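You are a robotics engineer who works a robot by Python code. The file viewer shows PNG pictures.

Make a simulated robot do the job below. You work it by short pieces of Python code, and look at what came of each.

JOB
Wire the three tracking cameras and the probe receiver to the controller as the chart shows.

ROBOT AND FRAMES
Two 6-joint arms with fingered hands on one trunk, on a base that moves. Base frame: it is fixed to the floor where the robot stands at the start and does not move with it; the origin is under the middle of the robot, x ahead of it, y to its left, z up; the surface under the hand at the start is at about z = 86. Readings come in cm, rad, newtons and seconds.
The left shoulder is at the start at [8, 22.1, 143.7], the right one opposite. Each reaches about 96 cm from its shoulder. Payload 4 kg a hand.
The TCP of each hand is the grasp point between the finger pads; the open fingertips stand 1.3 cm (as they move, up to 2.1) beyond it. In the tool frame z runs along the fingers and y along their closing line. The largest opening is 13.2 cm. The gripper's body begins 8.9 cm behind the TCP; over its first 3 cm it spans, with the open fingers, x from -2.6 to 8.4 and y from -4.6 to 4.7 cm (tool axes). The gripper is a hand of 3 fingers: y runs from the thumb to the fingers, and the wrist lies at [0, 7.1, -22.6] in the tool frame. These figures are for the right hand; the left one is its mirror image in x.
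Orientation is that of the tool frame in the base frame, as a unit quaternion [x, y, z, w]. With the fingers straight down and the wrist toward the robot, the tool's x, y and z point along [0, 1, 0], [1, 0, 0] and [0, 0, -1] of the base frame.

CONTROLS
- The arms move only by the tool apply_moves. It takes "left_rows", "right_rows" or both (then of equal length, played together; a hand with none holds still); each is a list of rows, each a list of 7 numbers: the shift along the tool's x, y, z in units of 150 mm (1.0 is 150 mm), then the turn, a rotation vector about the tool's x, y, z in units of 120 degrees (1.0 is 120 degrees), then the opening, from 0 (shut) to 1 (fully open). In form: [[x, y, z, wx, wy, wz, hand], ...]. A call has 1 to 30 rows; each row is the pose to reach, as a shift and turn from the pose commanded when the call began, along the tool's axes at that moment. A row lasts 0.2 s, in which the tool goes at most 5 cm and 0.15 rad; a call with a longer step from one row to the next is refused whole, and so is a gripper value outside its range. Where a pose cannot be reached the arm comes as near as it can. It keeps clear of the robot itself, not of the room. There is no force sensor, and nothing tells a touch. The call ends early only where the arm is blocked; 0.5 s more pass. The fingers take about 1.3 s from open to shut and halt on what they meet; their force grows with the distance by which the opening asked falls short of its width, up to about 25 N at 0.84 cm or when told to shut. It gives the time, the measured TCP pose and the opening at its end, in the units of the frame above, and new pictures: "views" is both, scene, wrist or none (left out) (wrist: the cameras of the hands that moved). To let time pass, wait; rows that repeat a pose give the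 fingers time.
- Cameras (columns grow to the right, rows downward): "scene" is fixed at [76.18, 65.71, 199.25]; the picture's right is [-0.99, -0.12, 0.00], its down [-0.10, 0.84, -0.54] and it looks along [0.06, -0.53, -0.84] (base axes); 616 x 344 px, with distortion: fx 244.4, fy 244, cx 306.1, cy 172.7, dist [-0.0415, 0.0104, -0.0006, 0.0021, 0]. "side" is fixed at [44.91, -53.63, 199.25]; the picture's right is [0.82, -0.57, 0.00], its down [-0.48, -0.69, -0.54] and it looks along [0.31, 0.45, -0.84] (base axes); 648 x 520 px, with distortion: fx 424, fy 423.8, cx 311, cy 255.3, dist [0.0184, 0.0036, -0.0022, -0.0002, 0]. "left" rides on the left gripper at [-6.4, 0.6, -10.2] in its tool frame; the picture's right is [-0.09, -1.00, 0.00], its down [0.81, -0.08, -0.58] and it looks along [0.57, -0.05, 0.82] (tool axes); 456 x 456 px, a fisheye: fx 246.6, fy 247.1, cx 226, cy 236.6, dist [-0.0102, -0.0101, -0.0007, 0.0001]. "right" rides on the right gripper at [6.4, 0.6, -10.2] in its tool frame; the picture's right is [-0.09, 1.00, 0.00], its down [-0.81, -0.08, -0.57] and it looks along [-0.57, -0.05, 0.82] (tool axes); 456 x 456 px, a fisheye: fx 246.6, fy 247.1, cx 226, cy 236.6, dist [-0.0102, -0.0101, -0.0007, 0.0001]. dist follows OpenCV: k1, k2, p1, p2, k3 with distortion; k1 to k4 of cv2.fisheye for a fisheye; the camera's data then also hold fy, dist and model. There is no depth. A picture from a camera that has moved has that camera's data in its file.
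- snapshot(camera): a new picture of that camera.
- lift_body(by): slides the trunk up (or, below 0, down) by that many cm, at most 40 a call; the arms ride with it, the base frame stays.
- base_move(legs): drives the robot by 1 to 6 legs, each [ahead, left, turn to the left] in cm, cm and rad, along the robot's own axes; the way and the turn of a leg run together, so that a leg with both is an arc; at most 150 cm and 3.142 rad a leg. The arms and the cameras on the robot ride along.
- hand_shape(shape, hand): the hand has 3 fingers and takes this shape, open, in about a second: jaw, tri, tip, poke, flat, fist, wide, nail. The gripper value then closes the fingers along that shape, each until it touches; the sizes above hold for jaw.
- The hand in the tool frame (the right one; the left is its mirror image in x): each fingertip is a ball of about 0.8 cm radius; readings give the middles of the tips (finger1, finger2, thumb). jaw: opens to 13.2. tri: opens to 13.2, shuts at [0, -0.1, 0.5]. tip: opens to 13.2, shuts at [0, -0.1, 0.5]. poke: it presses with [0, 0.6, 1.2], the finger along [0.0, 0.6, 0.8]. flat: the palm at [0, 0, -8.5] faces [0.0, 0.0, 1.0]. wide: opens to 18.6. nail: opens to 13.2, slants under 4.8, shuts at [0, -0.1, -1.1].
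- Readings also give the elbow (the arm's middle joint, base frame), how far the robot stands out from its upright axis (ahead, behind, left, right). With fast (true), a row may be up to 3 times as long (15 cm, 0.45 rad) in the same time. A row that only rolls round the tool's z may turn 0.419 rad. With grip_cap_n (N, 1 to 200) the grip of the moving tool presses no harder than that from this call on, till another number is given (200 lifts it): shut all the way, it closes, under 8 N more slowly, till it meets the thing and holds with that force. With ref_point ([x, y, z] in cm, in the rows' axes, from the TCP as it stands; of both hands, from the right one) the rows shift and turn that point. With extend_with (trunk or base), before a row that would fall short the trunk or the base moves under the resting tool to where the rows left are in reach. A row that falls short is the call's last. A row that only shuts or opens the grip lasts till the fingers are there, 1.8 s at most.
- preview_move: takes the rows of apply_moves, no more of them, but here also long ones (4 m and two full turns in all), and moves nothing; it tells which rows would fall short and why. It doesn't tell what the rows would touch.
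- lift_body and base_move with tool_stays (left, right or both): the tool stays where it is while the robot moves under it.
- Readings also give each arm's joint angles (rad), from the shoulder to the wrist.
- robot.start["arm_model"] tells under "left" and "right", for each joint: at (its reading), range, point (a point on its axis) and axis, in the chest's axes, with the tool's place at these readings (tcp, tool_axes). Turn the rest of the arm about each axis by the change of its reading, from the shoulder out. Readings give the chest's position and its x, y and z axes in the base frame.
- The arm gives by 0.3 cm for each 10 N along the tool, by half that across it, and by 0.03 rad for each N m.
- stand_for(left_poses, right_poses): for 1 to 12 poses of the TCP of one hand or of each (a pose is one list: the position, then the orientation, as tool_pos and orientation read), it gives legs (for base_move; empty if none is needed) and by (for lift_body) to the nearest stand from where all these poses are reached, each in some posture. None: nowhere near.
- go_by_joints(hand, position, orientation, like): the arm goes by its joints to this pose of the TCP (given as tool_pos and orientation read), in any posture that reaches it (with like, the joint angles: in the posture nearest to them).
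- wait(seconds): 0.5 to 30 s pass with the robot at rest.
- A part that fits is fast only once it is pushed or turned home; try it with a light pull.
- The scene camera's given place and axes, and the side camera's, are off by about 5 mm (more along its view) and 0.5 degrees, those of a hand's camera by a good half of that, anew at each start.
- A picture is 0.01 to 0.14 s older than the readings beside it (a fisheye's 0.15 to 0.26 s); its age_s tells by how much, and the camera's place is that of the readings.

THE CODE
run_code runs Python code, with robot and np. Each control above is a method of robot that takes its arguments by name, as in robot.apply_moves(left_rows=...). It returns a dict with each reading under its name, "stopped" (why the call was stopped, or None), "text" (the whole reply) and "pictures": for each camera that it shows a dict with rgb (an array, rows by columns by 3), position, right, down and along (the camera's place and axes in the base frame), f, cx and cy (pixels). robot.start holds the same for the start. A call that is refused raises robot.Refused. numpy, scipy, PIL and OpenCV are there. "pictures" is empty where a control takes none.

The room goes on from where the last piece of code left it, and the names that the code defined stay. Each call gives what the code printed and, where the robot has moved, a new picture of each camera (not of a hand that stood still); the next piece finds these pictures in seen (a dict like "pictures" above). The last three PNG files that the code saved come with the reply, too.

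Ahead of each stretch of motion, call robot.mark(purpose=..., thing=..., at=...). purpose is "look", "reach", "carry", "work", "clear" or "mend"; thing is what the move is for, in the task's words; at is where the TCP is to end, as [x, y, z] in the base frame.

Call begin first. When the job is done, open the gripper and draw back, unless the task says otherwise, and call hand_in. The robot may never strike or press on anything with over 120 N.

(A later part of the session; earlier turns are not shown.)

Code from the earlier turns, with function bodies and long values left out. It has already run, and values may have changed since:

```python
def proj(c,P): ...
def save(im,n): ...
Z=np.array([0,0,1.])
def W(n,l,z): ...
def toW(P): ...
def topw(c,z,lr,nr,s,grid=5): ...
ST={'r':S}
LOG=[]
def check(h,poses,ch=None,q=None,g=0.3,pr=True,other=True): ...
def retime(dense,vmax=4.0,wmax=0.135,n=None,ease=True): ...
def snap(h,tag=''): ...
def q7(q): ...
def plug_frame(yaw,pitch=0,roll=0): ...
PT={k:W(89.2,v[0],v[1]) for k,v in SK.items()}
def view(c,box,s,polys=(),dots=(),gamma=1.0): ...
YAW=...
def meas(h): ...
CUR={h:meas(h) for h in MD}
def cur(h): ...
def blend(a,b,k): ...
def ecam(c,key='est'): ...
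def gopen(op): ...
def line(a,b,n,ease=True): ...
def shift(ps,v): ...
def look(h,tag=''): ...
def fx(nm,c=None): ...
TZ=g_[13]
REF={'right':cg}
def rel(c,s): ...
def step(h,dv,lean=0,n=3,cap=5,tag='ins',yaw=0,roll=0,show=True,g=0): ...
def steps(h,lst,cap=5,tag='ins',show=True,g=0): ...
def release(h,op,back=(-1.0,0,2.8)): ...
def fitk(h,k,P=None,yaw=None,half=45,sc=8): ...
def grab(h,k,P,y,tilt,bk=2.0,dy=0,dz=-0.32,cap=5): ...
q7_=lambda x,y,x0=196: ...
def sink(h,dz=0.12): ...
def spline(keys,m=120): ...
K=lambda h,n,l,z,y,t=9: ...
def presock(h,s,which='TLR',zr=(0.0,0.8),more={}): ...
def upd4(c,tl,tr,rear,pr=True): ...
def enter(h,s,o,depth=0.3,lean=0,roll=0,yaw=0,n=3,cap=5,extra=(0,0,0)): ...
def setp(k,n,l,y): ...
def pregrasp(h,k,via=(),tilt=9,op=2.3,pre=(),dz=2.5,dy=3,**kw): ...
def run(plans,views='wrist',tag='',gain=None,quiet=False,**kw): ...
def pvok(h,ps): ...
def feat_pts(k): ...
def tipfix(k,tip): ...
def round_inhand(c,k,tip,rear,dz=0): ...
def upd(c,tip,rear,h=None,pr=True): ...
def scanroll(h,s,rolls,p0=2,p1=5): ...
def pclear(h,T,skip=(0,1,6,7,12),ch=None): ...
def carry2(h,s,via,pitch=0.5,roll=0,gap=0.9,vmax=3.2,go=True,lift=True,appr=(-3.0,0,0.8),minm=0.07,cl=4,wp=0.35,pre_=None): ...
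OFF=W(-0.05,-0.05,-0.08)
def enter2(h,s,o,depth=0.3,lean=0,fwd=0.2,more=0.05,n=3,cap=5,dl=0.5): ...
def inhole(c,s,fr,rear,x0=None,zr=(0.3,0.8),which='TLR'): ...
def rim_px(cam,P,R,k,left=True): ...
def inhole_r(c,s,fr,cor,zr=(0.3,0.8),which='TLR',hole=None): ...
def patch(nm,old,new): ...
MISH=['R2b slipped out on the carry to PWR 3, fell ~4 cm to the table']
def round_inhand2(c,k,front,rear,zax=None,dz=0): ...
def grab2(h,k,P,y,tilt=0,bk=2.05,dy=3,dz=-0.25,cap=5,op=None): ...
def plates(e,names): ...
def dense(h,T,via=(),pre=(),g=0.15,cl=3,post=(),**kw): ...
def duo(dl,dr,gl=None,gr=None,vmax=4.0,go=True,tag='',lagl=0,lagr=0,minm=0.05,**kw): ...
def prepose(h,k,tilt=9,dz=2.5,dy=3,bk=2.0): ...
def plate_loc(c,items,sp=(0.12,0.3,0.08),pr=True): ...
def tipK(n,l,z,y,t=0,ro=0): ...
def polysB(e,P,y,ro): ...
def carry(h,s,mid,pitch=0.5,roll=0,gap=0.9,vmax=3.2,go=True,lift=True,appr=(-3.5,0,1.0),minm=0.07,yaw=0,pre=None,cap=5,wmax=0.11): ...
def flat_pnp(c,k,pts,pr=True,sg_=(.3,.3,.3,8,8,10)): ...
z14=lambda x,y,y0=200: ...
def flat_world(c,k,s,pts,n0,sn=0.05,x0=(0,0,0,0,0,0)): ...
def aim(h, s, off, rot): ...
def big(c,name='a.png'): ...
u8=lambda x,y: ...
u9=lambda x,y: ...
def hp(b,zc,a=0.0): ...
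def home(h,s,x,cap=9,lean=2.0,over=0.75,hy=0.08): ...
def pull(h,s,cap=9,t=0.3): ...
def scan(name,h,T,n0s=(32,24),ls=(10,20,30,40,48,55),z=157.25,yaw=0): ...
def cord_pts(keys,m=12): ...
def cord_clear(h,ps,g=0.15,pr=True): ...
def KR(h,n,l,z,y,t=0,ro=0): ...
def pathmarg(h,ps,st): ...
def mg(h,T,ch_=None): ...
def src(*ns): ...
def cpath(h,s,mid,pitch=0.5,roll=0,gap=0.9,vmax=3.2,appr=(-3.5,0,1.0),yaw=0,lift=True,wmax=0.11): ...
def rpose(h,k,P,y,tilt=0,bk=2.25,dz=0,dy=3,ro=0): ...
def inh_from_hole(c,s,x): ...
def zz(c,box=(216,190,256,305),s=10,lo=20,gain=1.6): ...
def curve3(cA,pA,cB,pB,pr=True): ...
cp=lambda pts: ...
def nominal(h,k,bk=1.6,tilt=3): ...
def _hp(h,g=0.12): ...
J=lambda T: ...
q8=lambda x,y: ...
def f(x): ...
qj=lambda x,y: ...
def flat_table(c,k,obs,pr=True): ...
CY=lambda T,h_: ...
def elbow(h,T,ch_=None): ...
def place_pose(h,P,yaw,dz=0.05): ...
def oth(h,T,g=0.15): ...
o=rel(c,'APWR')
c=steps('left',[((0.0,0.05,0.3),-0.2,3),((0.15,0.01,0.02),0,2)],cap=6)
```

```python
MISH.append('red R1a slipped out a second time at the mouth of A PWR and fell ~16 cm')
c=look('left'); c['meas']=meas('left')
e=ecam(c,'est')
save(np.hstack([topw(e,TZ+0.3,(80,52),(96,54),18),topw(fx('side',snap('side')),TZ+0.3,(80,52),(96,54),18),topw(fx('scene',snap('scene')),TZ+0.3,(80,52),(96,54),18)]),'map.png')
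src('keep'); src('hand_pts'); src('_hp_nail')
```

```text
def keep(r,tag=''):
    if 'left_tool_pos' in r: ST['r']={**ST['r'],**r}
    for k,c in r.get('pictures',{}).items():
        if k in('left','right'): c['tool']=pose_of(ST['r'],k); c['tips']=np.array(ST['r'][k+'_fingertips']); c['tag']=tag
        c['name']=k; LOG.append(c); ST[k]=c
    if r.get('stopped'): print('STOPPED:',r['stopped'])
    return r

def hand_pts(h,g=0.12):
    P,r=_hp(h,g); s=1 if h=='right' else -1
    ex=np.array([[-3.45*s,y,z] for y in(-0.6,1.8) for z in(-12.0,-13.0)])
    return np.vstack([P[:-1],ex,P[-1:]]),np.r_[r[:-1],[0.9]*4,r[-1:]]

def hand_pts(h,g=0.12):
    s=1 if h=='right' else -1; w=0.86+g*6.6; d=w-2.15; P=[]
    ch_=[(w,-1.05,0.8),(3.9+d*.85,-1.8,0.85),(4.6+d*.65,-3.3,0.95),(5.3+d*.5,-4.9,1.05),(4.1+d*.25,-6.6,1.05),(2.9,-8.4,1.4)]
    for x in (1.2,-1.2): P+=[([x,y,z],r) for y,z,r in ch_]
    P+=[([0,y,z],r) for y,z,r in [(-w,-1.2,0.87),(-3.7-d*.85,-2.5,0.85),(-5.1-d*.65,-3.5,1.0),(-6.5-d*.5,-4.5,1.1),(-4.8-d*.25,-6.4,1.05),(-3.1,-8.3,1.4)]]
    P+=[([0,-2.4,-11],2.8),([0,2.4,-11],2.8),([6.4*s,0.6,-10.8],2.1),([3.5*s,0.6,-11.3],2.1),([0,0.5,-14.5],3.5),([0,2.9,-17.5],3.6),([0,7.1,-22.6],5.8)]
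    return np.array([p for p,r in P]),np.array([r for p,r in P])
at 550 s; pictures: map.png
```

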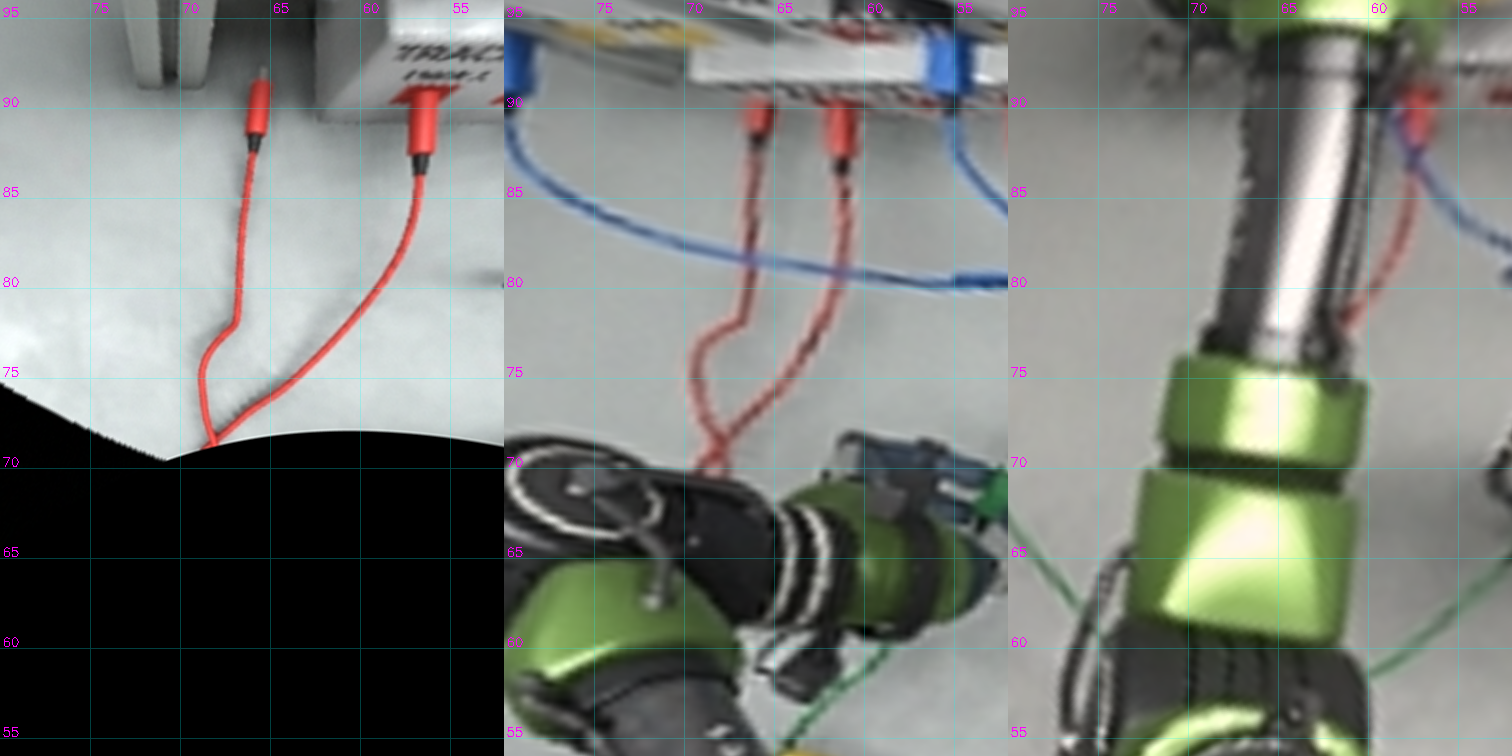

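```python
prev=None
for i,c_ in enumerate(LOG):
    if c_['name'] in('left','right') and 'tips' in c_:
        t=c_['tips']; m=t[:2].mean(0); sep=np.linalg.norm((m-t[2])[1:]); p=toW(c_['tool'][0])
        if sep<2.75 and sep>1.6 and (prev is None or abs(sep-prev[0])>0.04 or prev[1]!=c_['name'] or np.linalg.norm(p-prev[2])>6):
            print(i,c_['name'][0],c_['tag'],p.round(1),'sep %.2f'%sep,'f',t[:2,1].round(2),'th',t[2,1:].round(2),'zf %.2f'%m[2]); prev=(sep,c_['name'],p)
```

```text
54 l closed4 [85.1 20.8 87.6] sep 1.70 f [0.52 1.13] th [-0.87  0.41] zf 0.49
64 r nail_shut [62.6 27.7 85.6] sep 2.30 f [1.03 1.09] th [-1.23 -1.31] zf -1.11
66 r nail_press [62.7 27.7 85.7] sep 2.13 f [1.03 1.09] th [-1.07 -1.25] zf -1.11
67 r nail_lift [62.7 27.8 89.4] sep 2.23 f [0.97 1.05] th [-1.22 -1.16] zf -1.08
69 r preSYNC5 [85.4 17.4 88.3] sep 2.23 f [0.96 1.05] th [-1.22 -1.16] zf -1.14
73 r enter2 [86.4 17.6 88.2] sep 2.00 f [0.96 0.94] th [-1.03 -1.33] zf -1.04
79 r enter3 [86.3 17.3 88.4] sep 1.96 f [0.96 0.87] th [-1.03 -1.33] zf -1.08
85 r push [86.3 17.4 88.8] sep 1.89 f [0.94 0.85] th [-0.99 -1.22] zf -1.11
91 r push [86.4 17.3 88.8] sep 2.02 f [1.01 1.03] th [-0.98 -1.27] zf -0.97
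95 r push [86.9 17.3 89.8] sep 1.96 f [0.9  1.03] th [-0.98 -1.27] zf -1.05
97 r push [87.2 17.3 89.6] sep 1.88 f [0.9  0.87] th [-0.98 -1.27] zf -1.05
119 r shut [77.6 11.4 85.8] sep 2.72 f [1.27 1.35] th [-1.4  -1.28] zf -1.10
120 r lift [72.1 10.  91.8] sep 2.72 f [1.27 1.35] th [-1.4  -1.28] zf -1.10
122 r  [73.7 26.5 91.8] sep 2.64 f [1.27 1.35] th [-1.32 -1.3 ] zf -1.10
125 r preD3 [85.4 28.4 88.8] sep 2.64 f [1.27 1.35] th [-1.32 -1.3 ] zf -1.10
126 r ins [86.3 28.2 88.8] sep 2.69 f [1.27 1.35] th [-1.37 -1.33] zf -1.10
127 r ins [86.8 28.2 89. ] sep 2.62 f [1.29 1.37] th [-1.29 -1.23] zf -1.15
128 r ins [87.3 28.3 89.2] sep 2.58 f [1.29 1.37] th [-1.25 -1.2 ] zf -1.15
133 r aside [ 96.  -20.4  86.2] sep 2.65 f [1.34 1.39] th [-1.28 -1.26] zf -1.08
136 r preD2 [85.7 33.5 89. ] sep 2.70 f [1.3 1.3] th [-1.39 -1.36] zf -1.13
139 r ins [87.3 33.5 89.2] sep 2.65 f [1.29 1.33] th [-1.33 -1.25] zf -1.07
150 r shut [67.4 -1.6 86.1] sep 2.59 f [1.01 1.29] th [-1.44 -1.15] zf -1.12
151 r preD1 [85.5 38.4 89.4] sep 2.43 f [1.01 1.29] th [-1.28 -1.22] zf -1.12
153 r ins [86.7 38.2 89.2] sep 2.50 f [1.09 1.34] th [-1.28 -1.22] zf -1.11
157 r shut [49.4 70.3 85.9] sep 2.33 f [1.12 1.14] th [-1.19 -1.15] zf -0.99
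158 r press [49.3 70.4 86. ] sep 2.15 f [1.01 1.01] th [-1.13 -1.27] zf -1.06
159 r preP1 [85.9 58.5 89.1] sep 2.17 f [1.04 1.01] th [-1.13 -1.27] zf -1.02
160 r ins [86.6 58.7 89.1] sep 2.05 f [1.04 1.01] th [-1.01 -1.28] zf -1.02
161 r ins [86.8 58.6 89.8] sep 1.99 f [1.04 0.87] th [-1.02 -1.21] zf -0.98
162 r ins [87.3 58.6 89.8] sep 1.90 f [1.01 0.74] th [-1.02 -1.21] zf -1.12
163 r ins [86.9 58.6 89.9] sep 1.75 f [0.76 0.74] th [-0.99 -1.37] zf -1.19
168 l shut [68.3 42.1 85.9] sep 2.30 f [1.11 1.14] th [-1.17 -1.22] zf -1.02
174 l shut [84.1 45.6 85.8] sep 2.44 f [1.12 0.96] th [-1.38 -1.32] zf -0.99
181 l seat [83.6 45.3 86.2] sep 2.40 f [1.14 1.13] th [-1.26 -1.22] zf -1.12
188 l preP3 [85.9 48.3 88.9] sep 2.52 f [1.17 1.22] th [-1.31 -1.32] zf -1.02
189 l ins [86.9 48.4 89.2] sep 2.41 f [1.08 1.1 ] th [-1.31 -1.32] zf -1.08
190 l ins [87.8 48.2 89.4] sep 2.36 f [1.08 0.99] th [-1.31 -1.32] zf -1.05
192 l regrip [86.8 48.3 88.8] sep 2.29 f [1.1 1.2] th [-1.13 -1.25] zf -1.08
194 l ins [87.2 48.3 89.2] sep 2.23 f [1.11 1.12] th [-1.11 -1.28] zf -1.17
195 l ins [87.6 48.4 89.2] sep 2.28 f [1.2  1.12] th [-1.11 -1.28] zf -1.08
196 l ins [87.3 48.5 89.3] sep 2.23 f [1.11 1.12] th [-1.11 -1.28] zf -1.10
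207 r preADATA [ 85.   63.3 102. ] sep 2.68 f [1.25 1.27] th [-1.42 -1.16] zf -1.07
213 r ins [ 87.3  63.2 102.5] sep 2.61 f [1.31 1.48] th [-1.21 -1.18] zf -1.05
224 r shut [80.7 -0.6 86.1] sep 2.51 f [1.13 1.41] th [-1.24 -1.23] zf -1.08
225 r preBDATA [ 85.2  42.4 102.1] sep 2.51 f [1.13 1.41] th [-1.24 -1.23] zf -1.08
226 r ins [ 86.3  42.6 102. ] sep 2.47 f [1.42 1.41] th [-1.05 -1.26] zf -1.12
231 r ins [ 87.4  42.5 102.6] sep 2.30 f [1.36 1.12] th [-1.06 -1.23] zf -1.13
232 r ins [ 87.4  42.5 102.6] sep 2.38 f [1.36 1.28] th [-1.06 -1.23] zf -1.11
245 r preCDATA [ 85.4  21.6 101.8] sep 2.61 f [1.26 1.35] th [-1.29 -1.3 ] zf -1.03
247 r ins [ 87.4  21.5 102.2] sep 2.54 f [1.13 1.35] th [-1.29 -1.3 ] zf -1.08
248 r ins [ 87.2  21.6 102.3] sep 2.59 f [1.13 1.35] th [-1.35 -1.19] zf -1.08
254 r shut [73.4 41.2 85.9] sep 2.18 f [1.05 1.05] th [-1.12 -1.26] zf -1.05
260 l shut [61.3 57.5 85.7] sep 2.19 f [0.84 1.02] th [-1.25 -1.22] zf -1.04
261 r shut [73.3 41.2 85.7] sep 2.42 f [1.21 1.15] th [-1.23 -1.31] zf -1.15
262 l drawY1a [41.5 64.6 88.1] sep 2.19 f [0.84 1.02] th [-1.25 -1.22] zf -1.04
272 r shut [70.8 40.  85.8] sep 2.23 f [1.03 1.08] th [-1.17 -1.24] zf -1.12
275 r draw [60.  34.6 94.1] sep 2.15 f [1.03 1.08] th [-1.08 -1.41] zf -1.12
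277 r draw [ 75.4  27.8 103.6] sep 2.11 f [0.94 1.06] th [-1.08 -1.41] zf -1.08
281 r preCPWR [ 85.7  25.8 101.4] sep 2.11 f [0.94 1.06] th [-1.08 -1.41] zf -1.08
283 r ins [ 86.5  25.6 101.6] sep 2.03 f [0.83 1.06] th [-1.08 -1.29] zf -1.10
286 r ins [ 86.5  25.5 102.3] sep 1.94 f [0.83 1.02] th [-1.   -1.27] zf -1.05
287 r ins [ 86.7  25.9 102.8] sep 1.77 f [0.83 0.7 ] th [-1.   -1.27] zf -1.19
289 r regrip [ 86.7  25.7 101.7] sep 2.27 f [1.14 1.06] th [-1.17 -1.19] zf -1.12
291 r ins [ 87.4  25.6 102.2] sep 2.18 f [1.14 1.05] th [-1.08 -1.23] zf -1.08
292 r ins [ 87.3  25.7 102.2] sep 2.35 f [1.14 0.99] th [-1.28 -1.22] zf -1.14
293 l preBIN [ 85.2  38.  101.9] sep 1.61 f [0.48 0.96] th [-0.89 -1.31] zf -1.19
305 l shut [72.  41.4 86.9] sep 1.62 f [0.6  0.53] th [-1.05 -0.96] zf -0.89
333 l shut [48.4 65.9 85.9] sep 2.49 f [1.2  1.04] th [-1.36 -1.26] zf -1.06
334 l lift [48.3 65.9 87.1] sep 2.44 f [1.2  1.04] th [-1.32 -1.21] zf -1.06
336 l shut [48.6 65.8 85.8] sep 2.24 f [1.21 1.08] th [-1.09 -1.24] zf -1.11
337 l lift [48.6 66.1 87.2] sep 2.30 f [1.21 1.08] th [-1.15 -1.23] zf -1.11
338 l turn [63.4 73.5 94.3] sep 2.30 f [1.21 1.08] th [-1.15 -1.23] zf -1.11
341 l preAPWR [ 86.2  67.3 102.1] sep 2.30 f [1.21 1.08] th [-1.15 -1.23] zf -1.11
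354 l down [78.5 64.4 85.8] sep 2.70 f [1.3  1.36] th [-1.36 -1.31] zf -1.12
361 l shut [78.6 72.5 85.8] sep 2.35 f [1.15 1.13] th [-1.19 -1.33] zf -1.06
364 l shut [78.8 72.8 85.8] sep 2.29 f [1.04 1.1 ] th [-1.22 -1.25] zf -1.15
365 l lift [78.8 72.8 87.4] sep 2.37 f [1.04 1.1 ] th [-1.3  -1.25] zf -1.15
366 l preAPWR [ 86.4  67.  102.3] sep 2.37 f [1.04 1.1 ] th [-1.3  -1.25] zf -1.15
367 l ins [ 86.9  67.3 102.2] sep 2.26 f [1.04 1.1 ] th [-1.19 -1.29] zf -1.15
at 550 s; pictures: none, as the robot has not moved
```

```python
h='left'; T0=cur(h)
T=KR(h,77.8,67.3,89.0,-20,3,-6)
keys=[T0,shift(T0,W(-3,0.6,0.2)),KR(h,79,69.5,99,-6,6,-16),KR(h,77.6,68.2,92.5,-16,4,-9),T]
ps=retime(spline(keys),3.6); d=check(h,ps,g=0.1); cord_clear(h,ps,g=0.1); l=pvok(h,ps)
if d and d['marg']>0.05 and d['other']>1.5 and 'every row' in l:
    robot.mark(purpose='mend',thing='cord of the red power plug that slipped',at=T[0].tolist())
    r=run({h:(ps,np.r_[0,[gopen(1.4)]*(len(ps)-1)])},tag='cord',grip_cap_n=6); c=ST[h]
    e=ecam(c,'est'); save(np.hstack([topw(e,TZ+0.2,(74,61),(88,68),40,grid=2),view(c,(166,130,296,330),4,gamma=0.7)]),'a.png')
```

```text
left {'n': 8, 'marg': np.float64(0.21), 'at': 1, 'jstep': np.float64(0.12), 'clear': (0.8, 6, 3), 'cat': 0, 'other': np.float64(4.2), 'qend': [-0.37, 0.01, 1.42, -0.6, -1.42, -1.44]}
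{'B1': (18.1, 7, 35), 'B2': (23.4, 7, 3), 'B3': (1.7, 5, 3), 'R2': (15.4, 7, 3)} of 8
preview: every row is in reach
left W [77.57 67.23 87.95] err [-0.25  0.06  0.04] [-0.1  0.1  0.1] open 1.47  t 552.0
at 552 s; pictures: scene, left, side, a.png
```

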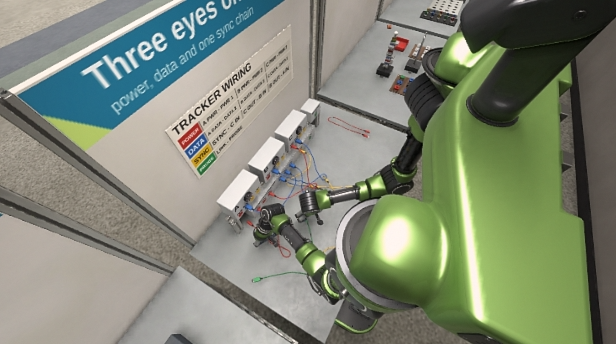

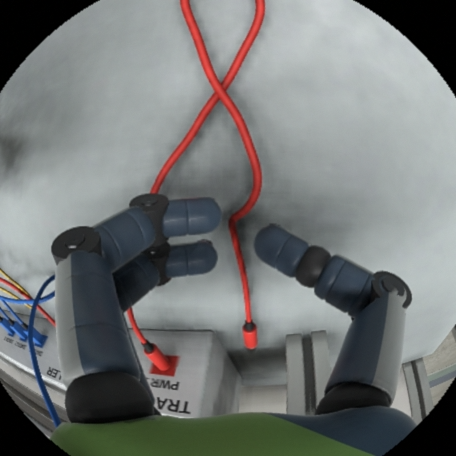

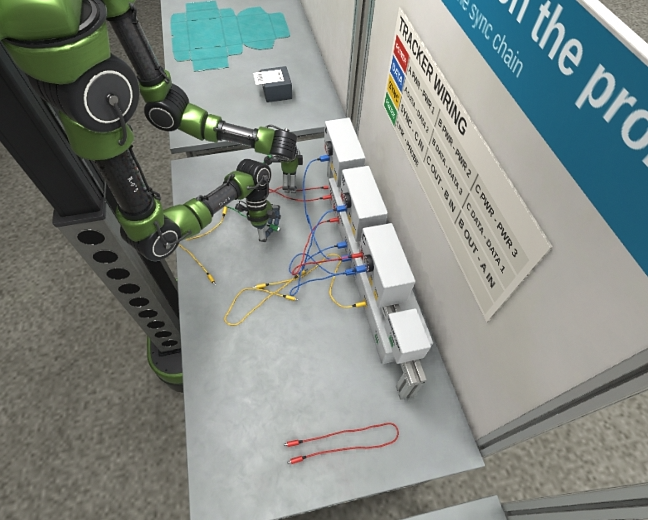

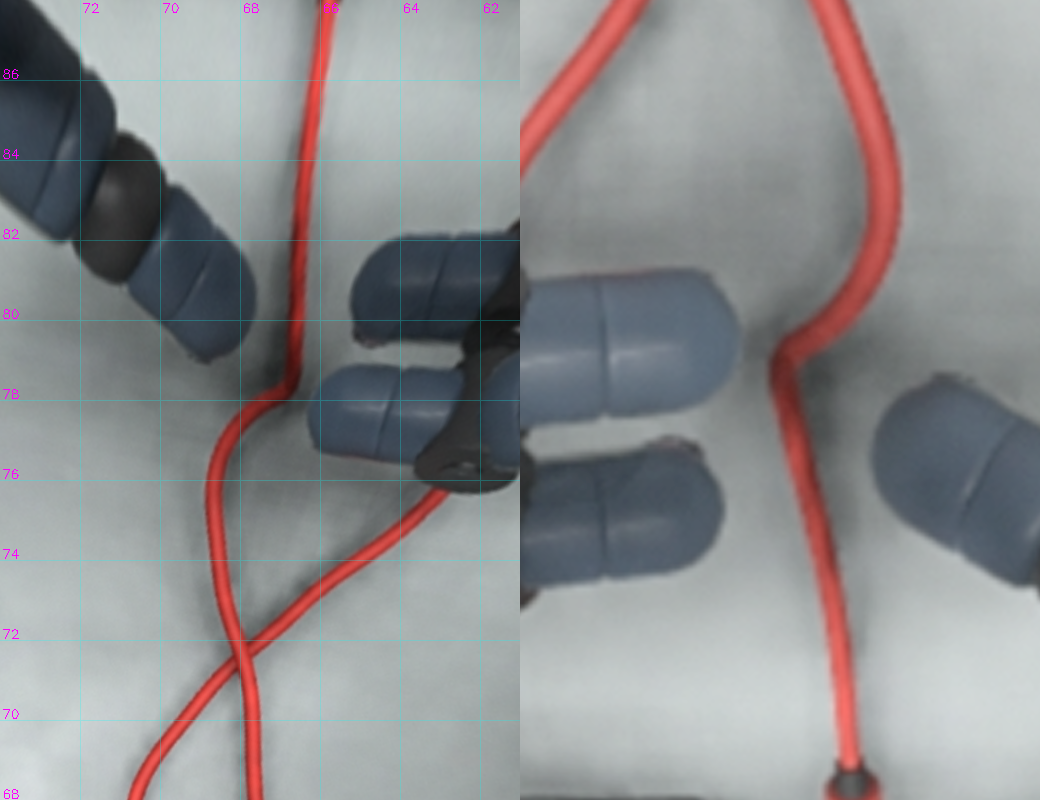

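```python
h='left'
T=KR(h,78.3,67.1,TZ+0.9-0.2,-20,2,-5); robot.mark(purpose='mend',thing='cord of the red power plug that slipped',at=T[0].tolist())
ps=retime([cur(h),T],1.5)
r=run({h:(ps,gopen(1.3))},tag='down'); cd=ST[h]
r=run({h:([T],gopen(0.05))},tag='shut',grip_cap_n=4); cg=ST[h]; print(ST['r']['left_fingertips'])
save(np.hstack([view(x,(176,170,296,320),6,gamma=0.6) for x in (cd,cg)]),'d1.png')
```

```text
left W [78.43 67.03 85.91] err [0.13 0.04 0.16] [ 0.2 -0.   0. ] open 1.45  t 553.5
left W [78.48 67.12 85.94] err [0.18 0.12 0.2 ] [ 0.2 -0.1 -0.1] open 0.0  t 554.8
[[-1.22, 0.52, -0.91], [1.19, 0.53, -1.07], [-0.09, -0.72, -1.04]]
at 555 s; pictures: scene, left, side, d1.png
```

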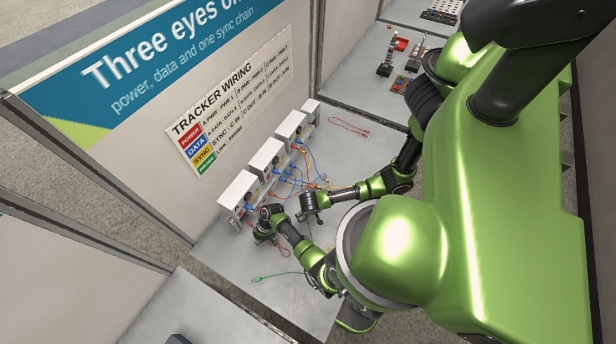

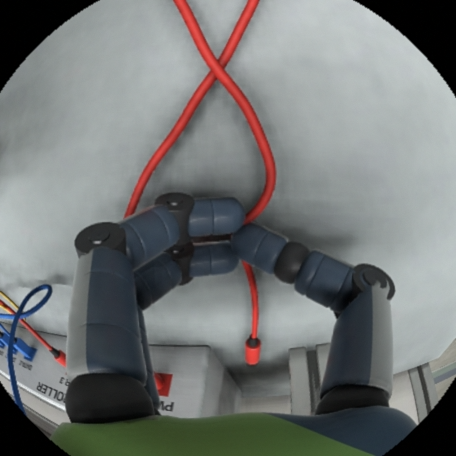

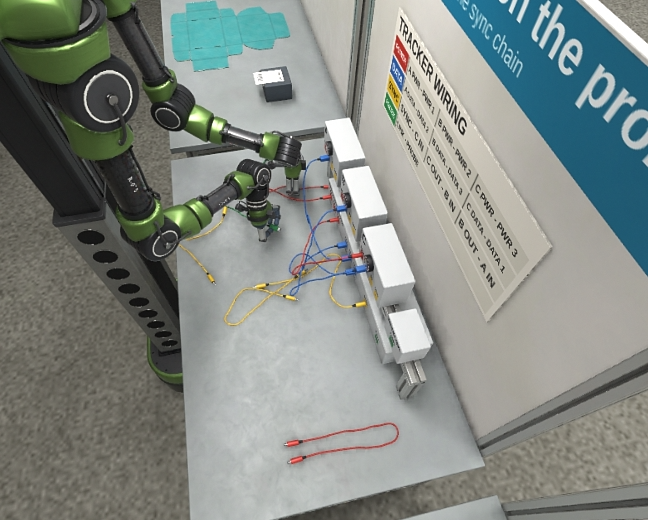

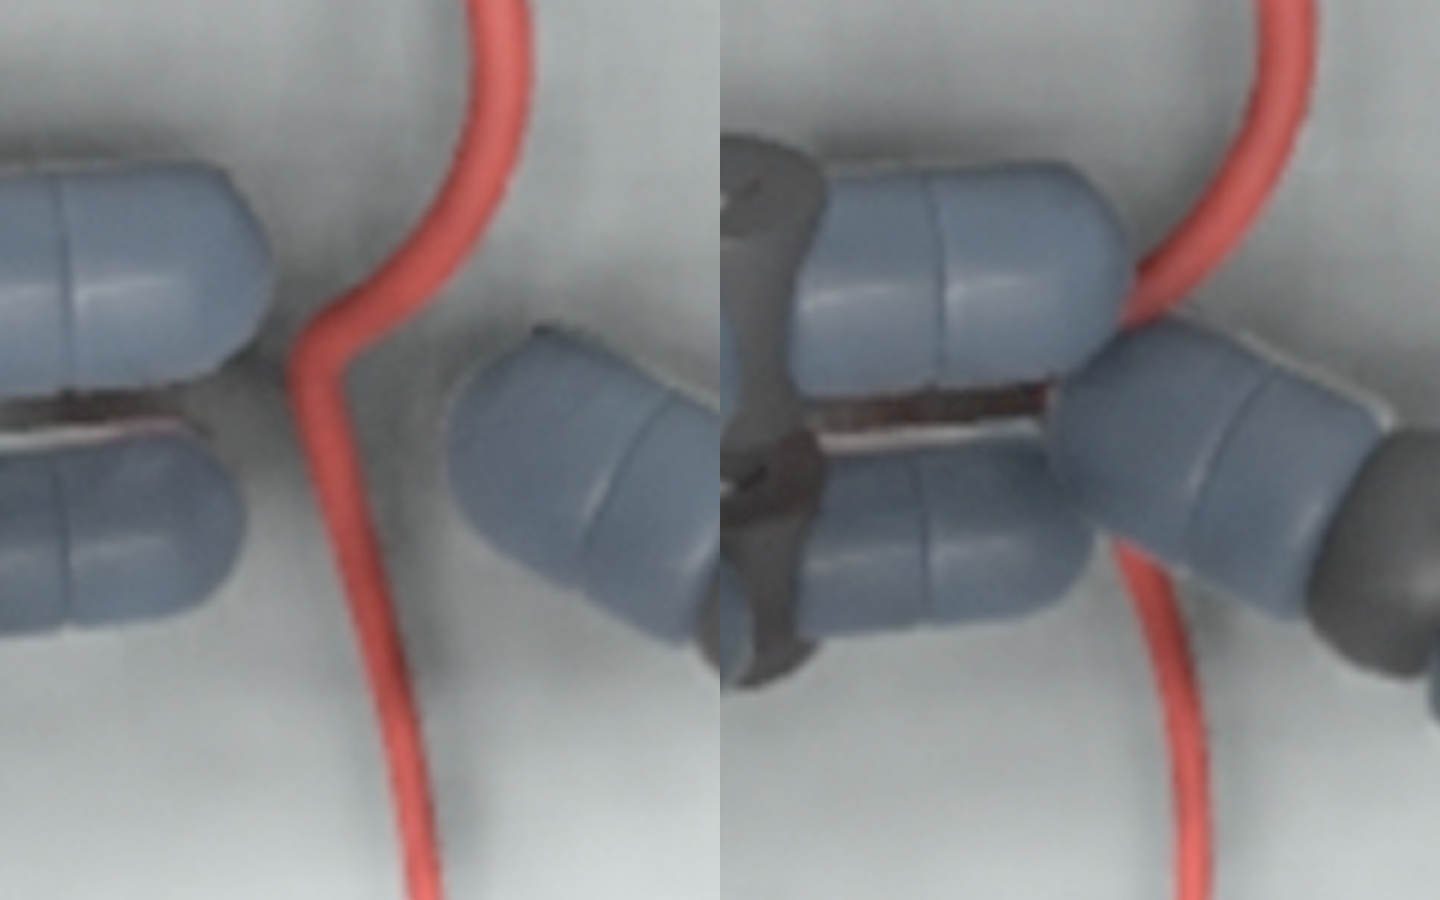

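```python
h='left'; T0=cur(h)
keys=[T0,KR(h,77.5,67.5,87.9,-20,3,-6),KR(h,72,71,88.5,-24,4,-7),KR(h,66.3,75,87.9,-28,4,-7)]
ps=retime(spline(keys),2.4); d=check(h,ps,g=0.05); l=pvok(h,ps)
if d and d['marg']>0.05 and d['other']>1.5 and 'every row' in l:
    robot.mark(purpose='mend',thing='draw the red power plug out by its cord',at=ps[-1][0].tolist())
    r=run({h:(ps,None)},tag='cord',grip_cap_n=4); c=ST[h]
    e=ecam(c,'est'); save(np.hstack([topw(e,TZ+0.3,(86,54),(92,54),16),topw(fx('scene',snap('scene')),TZ+0.3,(86,54),(92,54),16),topw(fx('side',snap('side')),TZ+0.3,(86,54),(92,54),16)]),'map.png')
```

```text
left {'n': 9, 'marg': np.float64(0.61), 'at': 1, 'jstep': np.float64(0.08), 'clear': (0.4, 8, 12), 'cat': 0, 'other': np.float64(3.3), 'qend': [-0.22, -0.36, 1.72, -0.58, -1.2, -1.64]}
preview: every row is in reach
left W [66.34 74.83 86.9 ] err [ 0.04 -0.02  0.09] [-0.1 -0.2  0.4] open 0.0  t 557.3
at 557 s; pictures: scene, left, side, map.png
```

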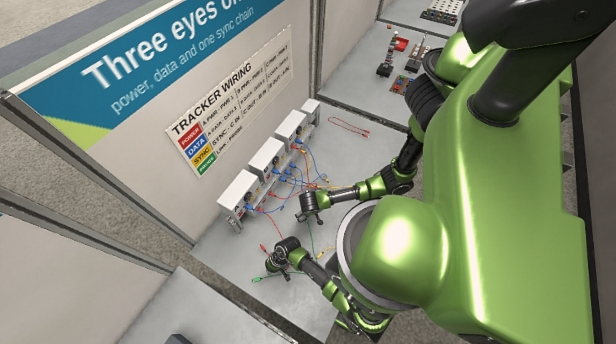

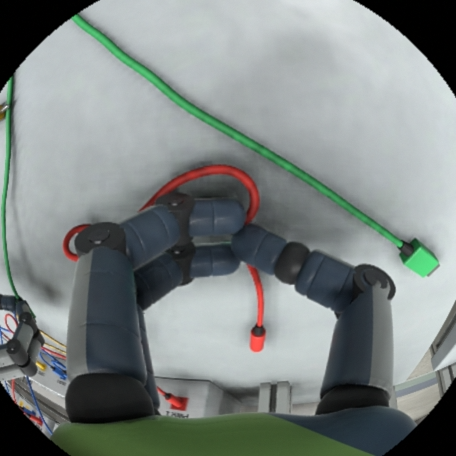

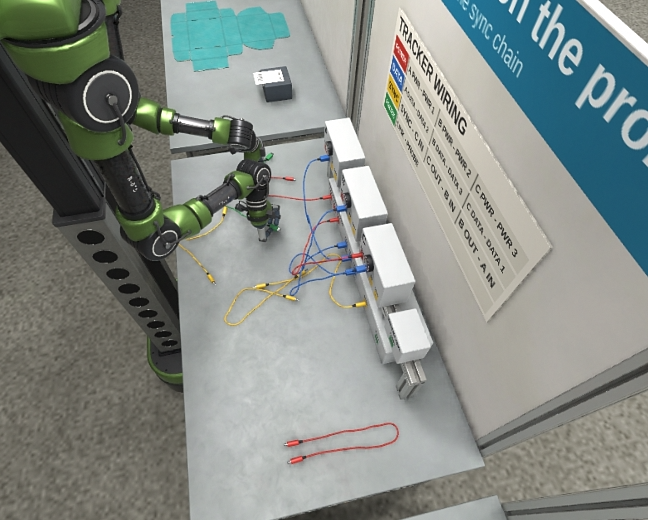

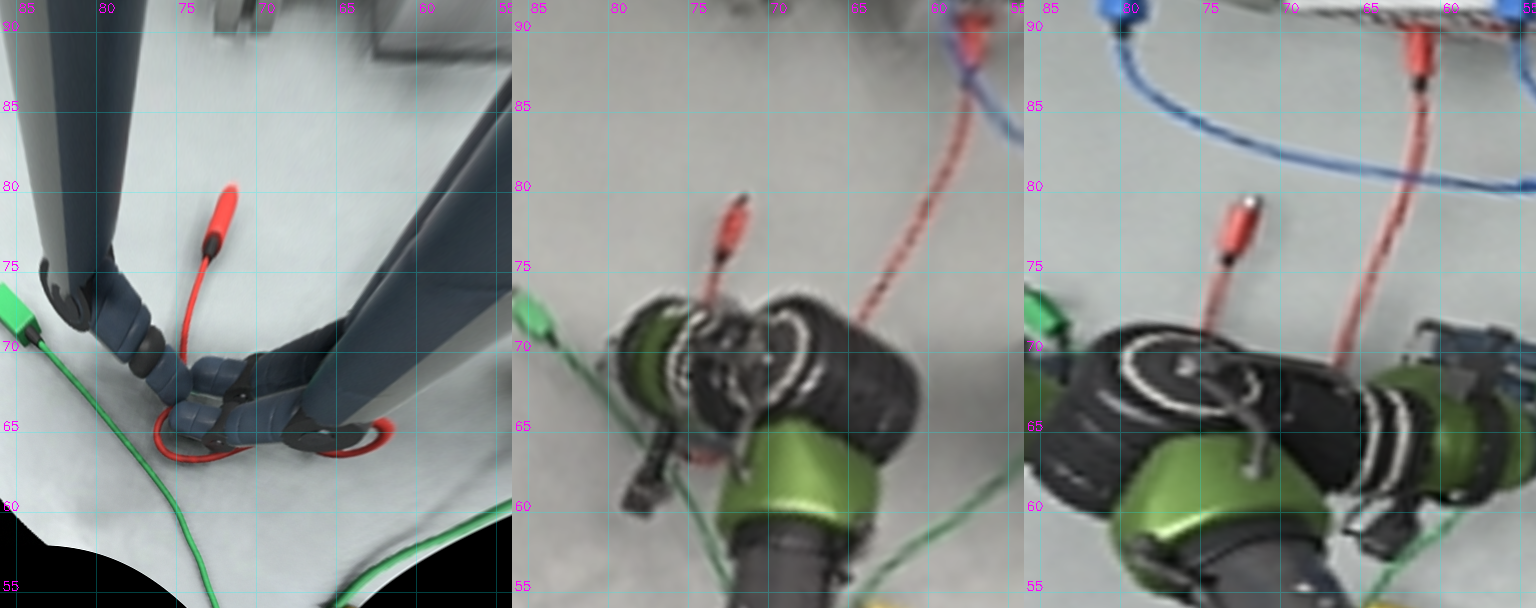

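```python
h='left'; T0=cur(h); T1=KR(h,70,74.5,90,-12,5,-5)
robot.mark(purpose='mend',thing='red power plug that slipped',at=T1[0].tolist())
r=run({h:([T0],gopen(1.9))},views='none'); CUR[h]=T0
ps=retime(spline([T0,shift(T0,W(0.8,0,1.4)),T1]),2.5); d=check(h,ps,g=0.15)
r=run({h:(ps,None)},tag='preR1a',grip_cap_n=6); c=ST[h]
e=ecam(c,'est'); save(np.hstack([topw(e,TZ+0.3,(86,54),(92,54),16),topw(fx('scene',snap('scene')),TZ+0.3,(86,54),(92,54),16),topw(fx('side',snap('side')),TZ+0.3,(86,54),(92,54),16)]),'map.png')
```

```text
left W [66.33 74.75 86.82] err [ 0.01 -0.08 -0.03] [ 0.   0.  -0.3] open 2.0  t 558.3
left {'n': 5, 'marg': np.float64(0.58), 'at': 4, 'jstep': np.float64(0.12), 'clear': (1.4, 8, 12), 'cat': 0, 'other': np.float64(4.8), 'qend': [-0.26, -0.25, 1.69, -0.62, -1.43, -1.4]}
left W [70.13 74.33 88.81] err [ 0.06 -0.05 -0.1 ] [-0.  -0.  -0.4] open 2.02  t 559.9
at 560 s; pictures: scene, left, side, map.png
```

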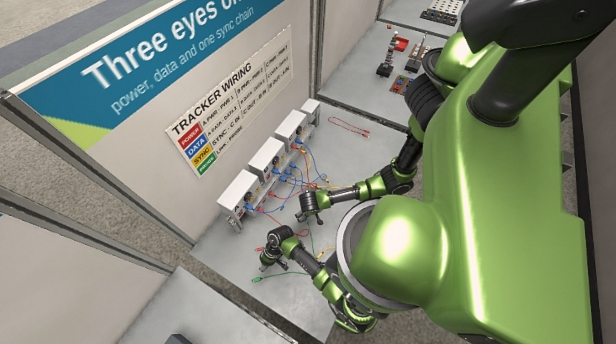

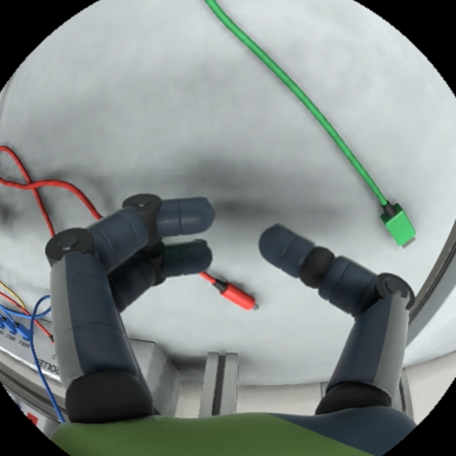

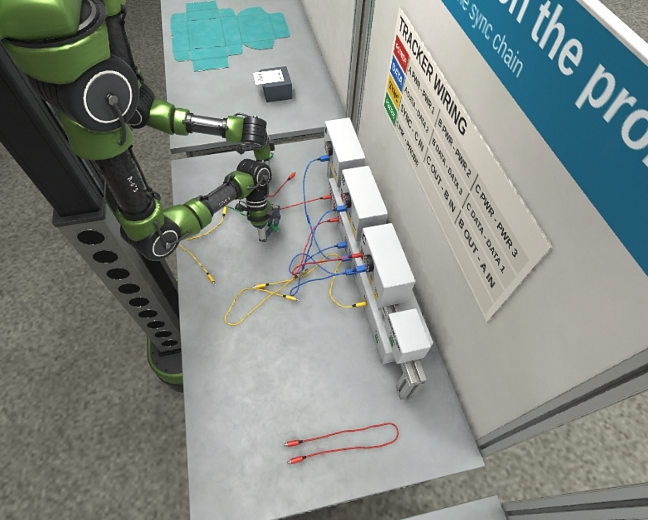

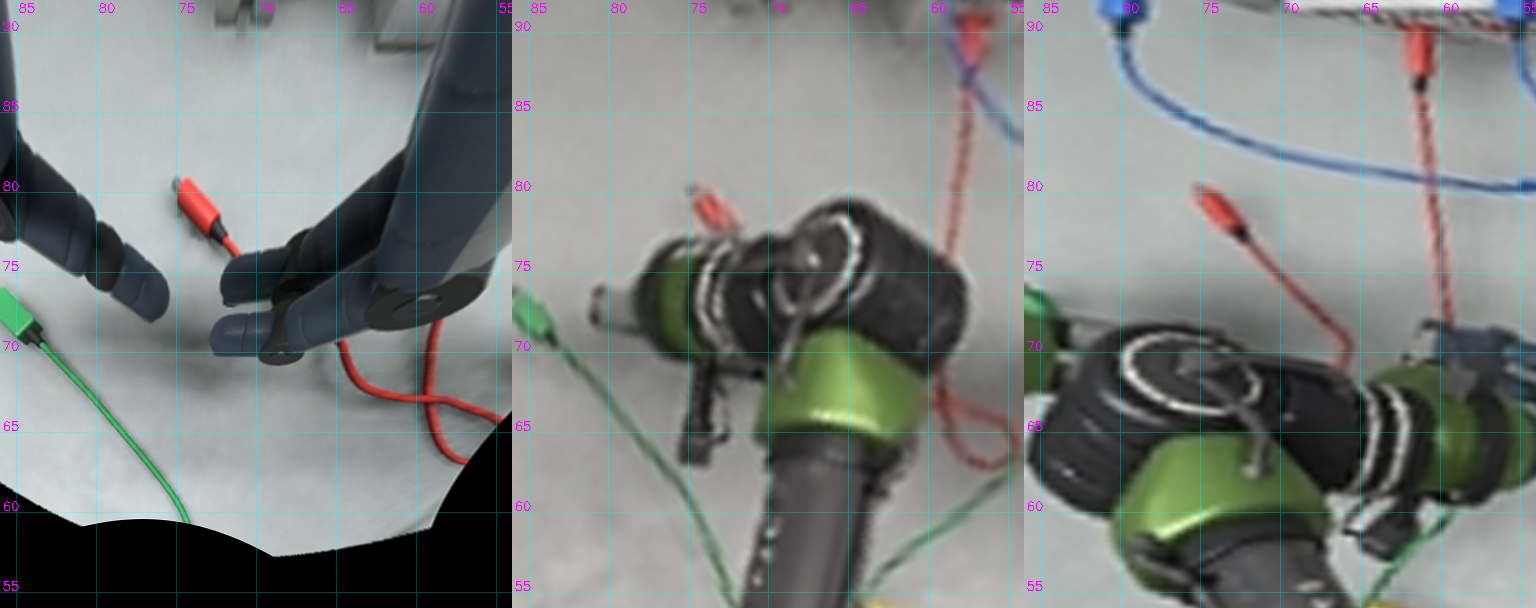

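```python
h='left'; setp('R1a',78.8,73.55,43); P,y=fitk(h,'R1a',half=30,sc=10)
T=rpose(h,'R1a',P,y,5,1.8,1.3,0.5,-4)
ps=retime(spline([cur(h),shift(blend(cur(h),T,0.6),Z*0.5),T]),3.0,0.14); d=check(h,ps,g=0.15); l=pvok(h,ps)
if d and d['marg']>0.05 and d['other']>1.5 and 'every row' in l:
    robot.mark(purpose='mend',thing='red power plug that slipped',at=T[0].tolist())
    r=run({h:(ps,None)},tag='preR1a',grip_cap_n=6); c=ST[h]
    PT['R1a']=P+OFF; YAW['R1a']=y; P,y=fitk(h,'R1a')
```

```text
plug moved by [-0.31  0.12] yaw 40.8 rms 0.142 748
crop origin 208 267 scale 10
left {'n': 9, 'marg': np.float64(0.17), 'at': 8, 'jstep': np.float64(0.12), 'clear': (1.4, 8, 12), 'cat': 8, 'other': np.float64(4.8), 'qend': [-0.22, 0.12, 1.26, -0.44, -1.84, -0.63]}
preview: every row is in reach
left W [78.43 73.33 87.28] err [ 0.1  -0.1  -0.08] [ 0.1 -0.1 -0.2] open 2.02  t 562.0
plug moved by [ 0.16 -0.1 ] yaw 42.0 rms 0.215 1137
crop origin 188 181 scale 8
at 562 s; pictures: scene, left, side, d1.png
```

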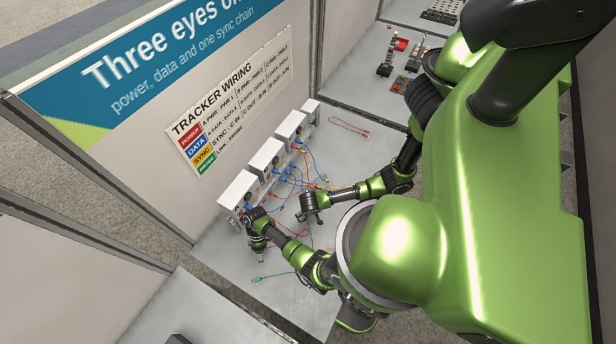

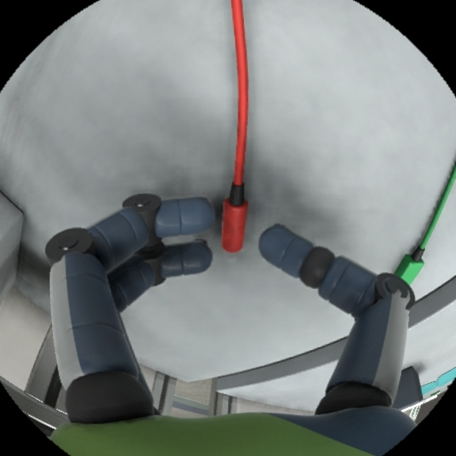

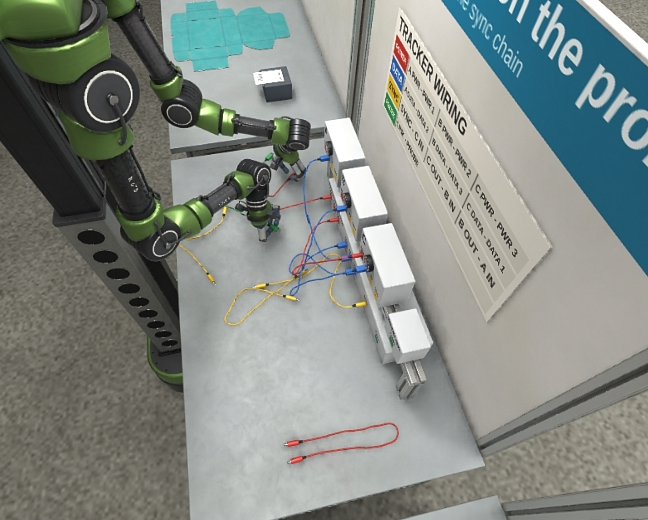

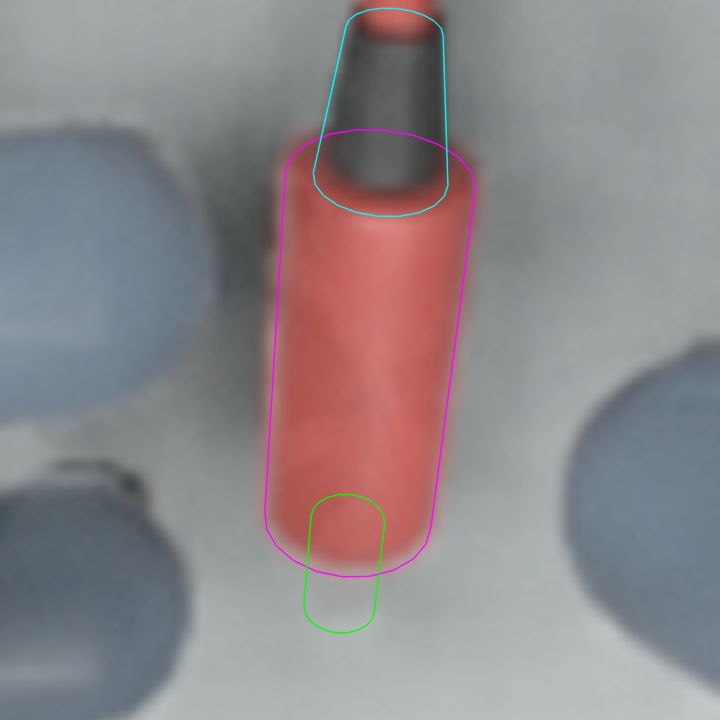

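```python
h='left'
T=rpose(h,'R1a',P-plug_frame(y)[:,0]*0.04,y,5,1.76,-0.3,0.5,-3)
robot.mark(purpose='mend',thing='red power plug that slipped',at=T[0].tolist())
r=run({h:(line(cur(h),T,3),gopen(1.7))},tag='down'); cd=ST[h]
r=run({h:([T]*2,0)},tag='shut',grip_cap_n=5); cgL=ST[h]; REF[h]=cgL
save(np.hstack([view(x,(196,200,266,305),7,gamma=0.6) for x in (cd,cgL)]),'d1.png')
# green cord line from the earlier picture
cgm=[c_ for c_ in LOG if c_['name']=='left' and c_['tag']=='preR1a'][-2]; e=ecam(cgm,'est')
def cordline(e,pts,z=TZ+0.2,col='G',half=0.6):
    im=e['rgb'].astype(float); f={'G':lambda a:a[...,1]-(a[...,0]+a[...,2])/2,'R':lambda a:a[...,0]-(a[...,1]+a[...,2])/2,'Y':lambda a:(a[...,0]+a[...,1])/2-a[...,2],'B':lambda a:a[...,2]-(a[...,0]+a[...,1])/2}[col](im)
    from scipy.ndimage import map_coordinates
    pts=np.array(pts,float); out=[]
    for i,p in enumerate(pts):
        t=pts[min(i+1,len(pts)-1)]-pts[max(i-1,0)]; t/=np.linalg.norm(t); nrm=np.array([-t[1],t[0]]); s=np.linspace(-half,half,61)
        Q=np.array([W(*(p+a*nrm),z) for a in s]); uv=proj(e,Q); v=map_coordinates(f,[uv[:,1],uv[:,0]],order=1); w=np.clip(v-(v.min()+v.max())/2,0,None); a=(w*s).sum()/w.sum(); out.append(np.r_[p+a*nrm,(w>0).sum()*(s[1]-s[0])])
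    return np.array(out)
GL=cordline(e,[(62+i,76.3+0.83*i) for i in range(8)],half=1.0); print(GL.round(2))
```

```text
left W [78.59 73.34 85.94] err [ 0.11 -0.01  0.19] [ 0.3 -0.2 -0.3] open 1.8  t 563.0
left W [78.61 73.27 85.83] err [ 0.13 -0.08  0.08] [ 0.2 -0.2 -0.3] open 0.89 [[-1.21, 1.22, -1.13], [1.25, 1.09, -1.13], [0.0, -1.25, -1.27]] t 564.2
[[62.19 76.07  0.37]
 [63.21 76.88  0.37]
 [64.2  77.71  0.33]
 [65.2  78.55  0.37]
 [66.18 79.4   0.33]
 [67.17 80.25  0.37]
 [68.13 81.12  0.37]
 [69.06 82.03  0.37]]
at 564 s; pictures: scene, left, side, d1.png
```

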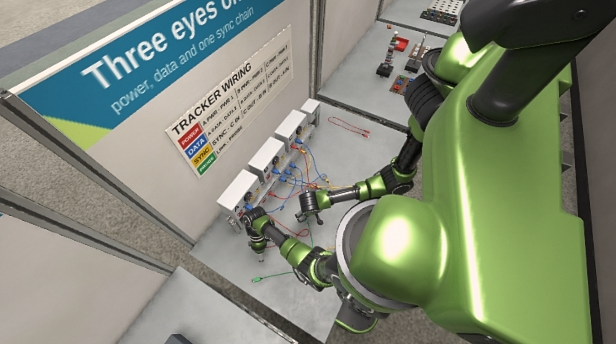

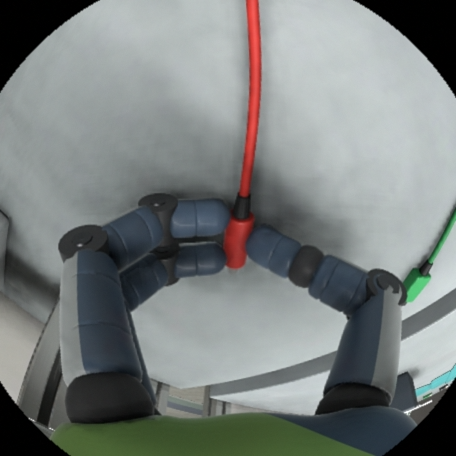

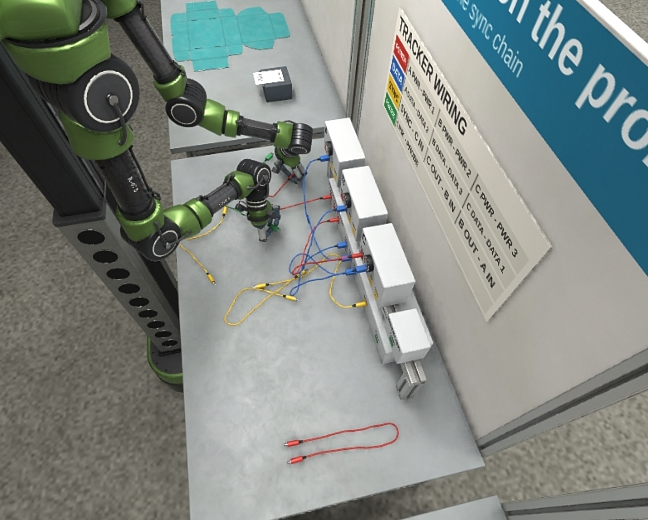

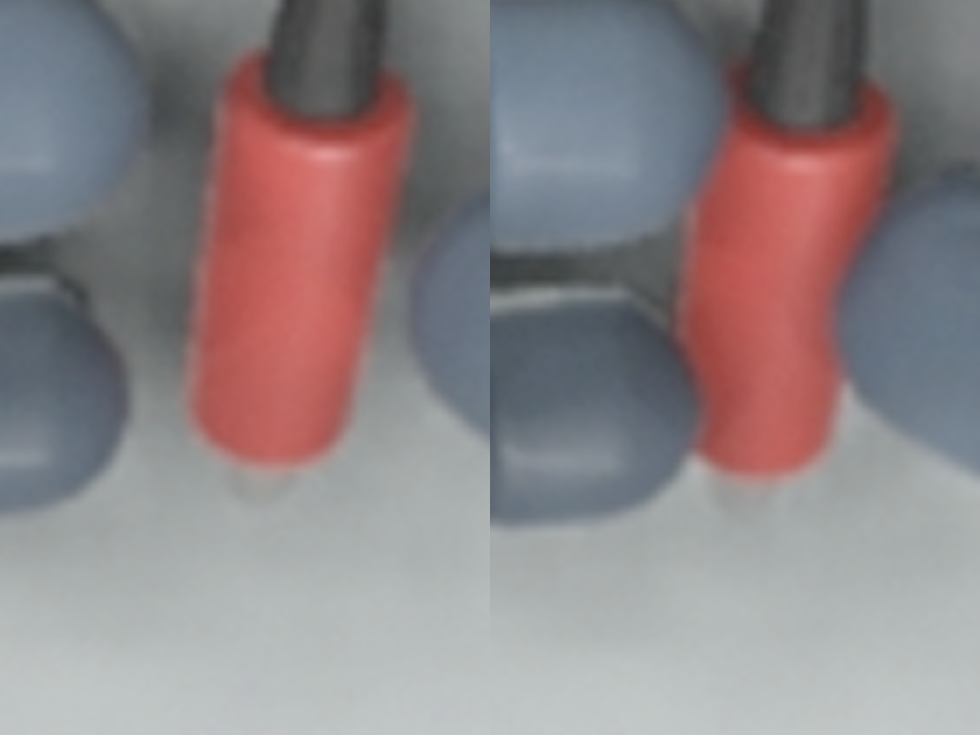

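```python
h='left'; I=round_inhand2(cgL,'R',q7_(760,478),q7_(803,146)); d_=plug_frame(y)[:,0]
Tn=shift(T,-d_*0.19); robot.mark(purpose='mend',thing='red power plug: shift the grip back',at=Tn[0].tolist())
r=run({h:([shift(T,Z*0.15),shift(Tn,Z*0.2),Tn],gopen(1.5))},tag='down'); cd=ST[h]
r=run({h:([Tn]*2,0)},tag='shut',grip_cap_n=5); cgL=ST[h]; REF[h]=cgL; T=Tn
save(np.hstack([view(x,(196,200,266,305),7,gamma=0.6) for x in (cd,cgL)]),'d1.png')
```

```text
len 2.74 mid [ 0.2  -0.16 -0.87] front [ 1.55 -0.19 -0.74] dir [ 0.996 -0.022  0.09 ]
left W [78.43 73.16 85.84] err [ 0.09 -0.06  0.09] [ 0.2 -0.1 -0.4] open 1.48  t 565.4
left W [78.41 73.19 85.83] err [ 0.07 -0.03  0.08] [ 0.2 -0.1 -0.4] open 0.94 [[-1.19, 1.14, -1.09], [1.16, 1.03, -1.06], [0.03, -1.29, -1.45]] t 566.4
at 566 s; pictures: scene, side, d1.png
```

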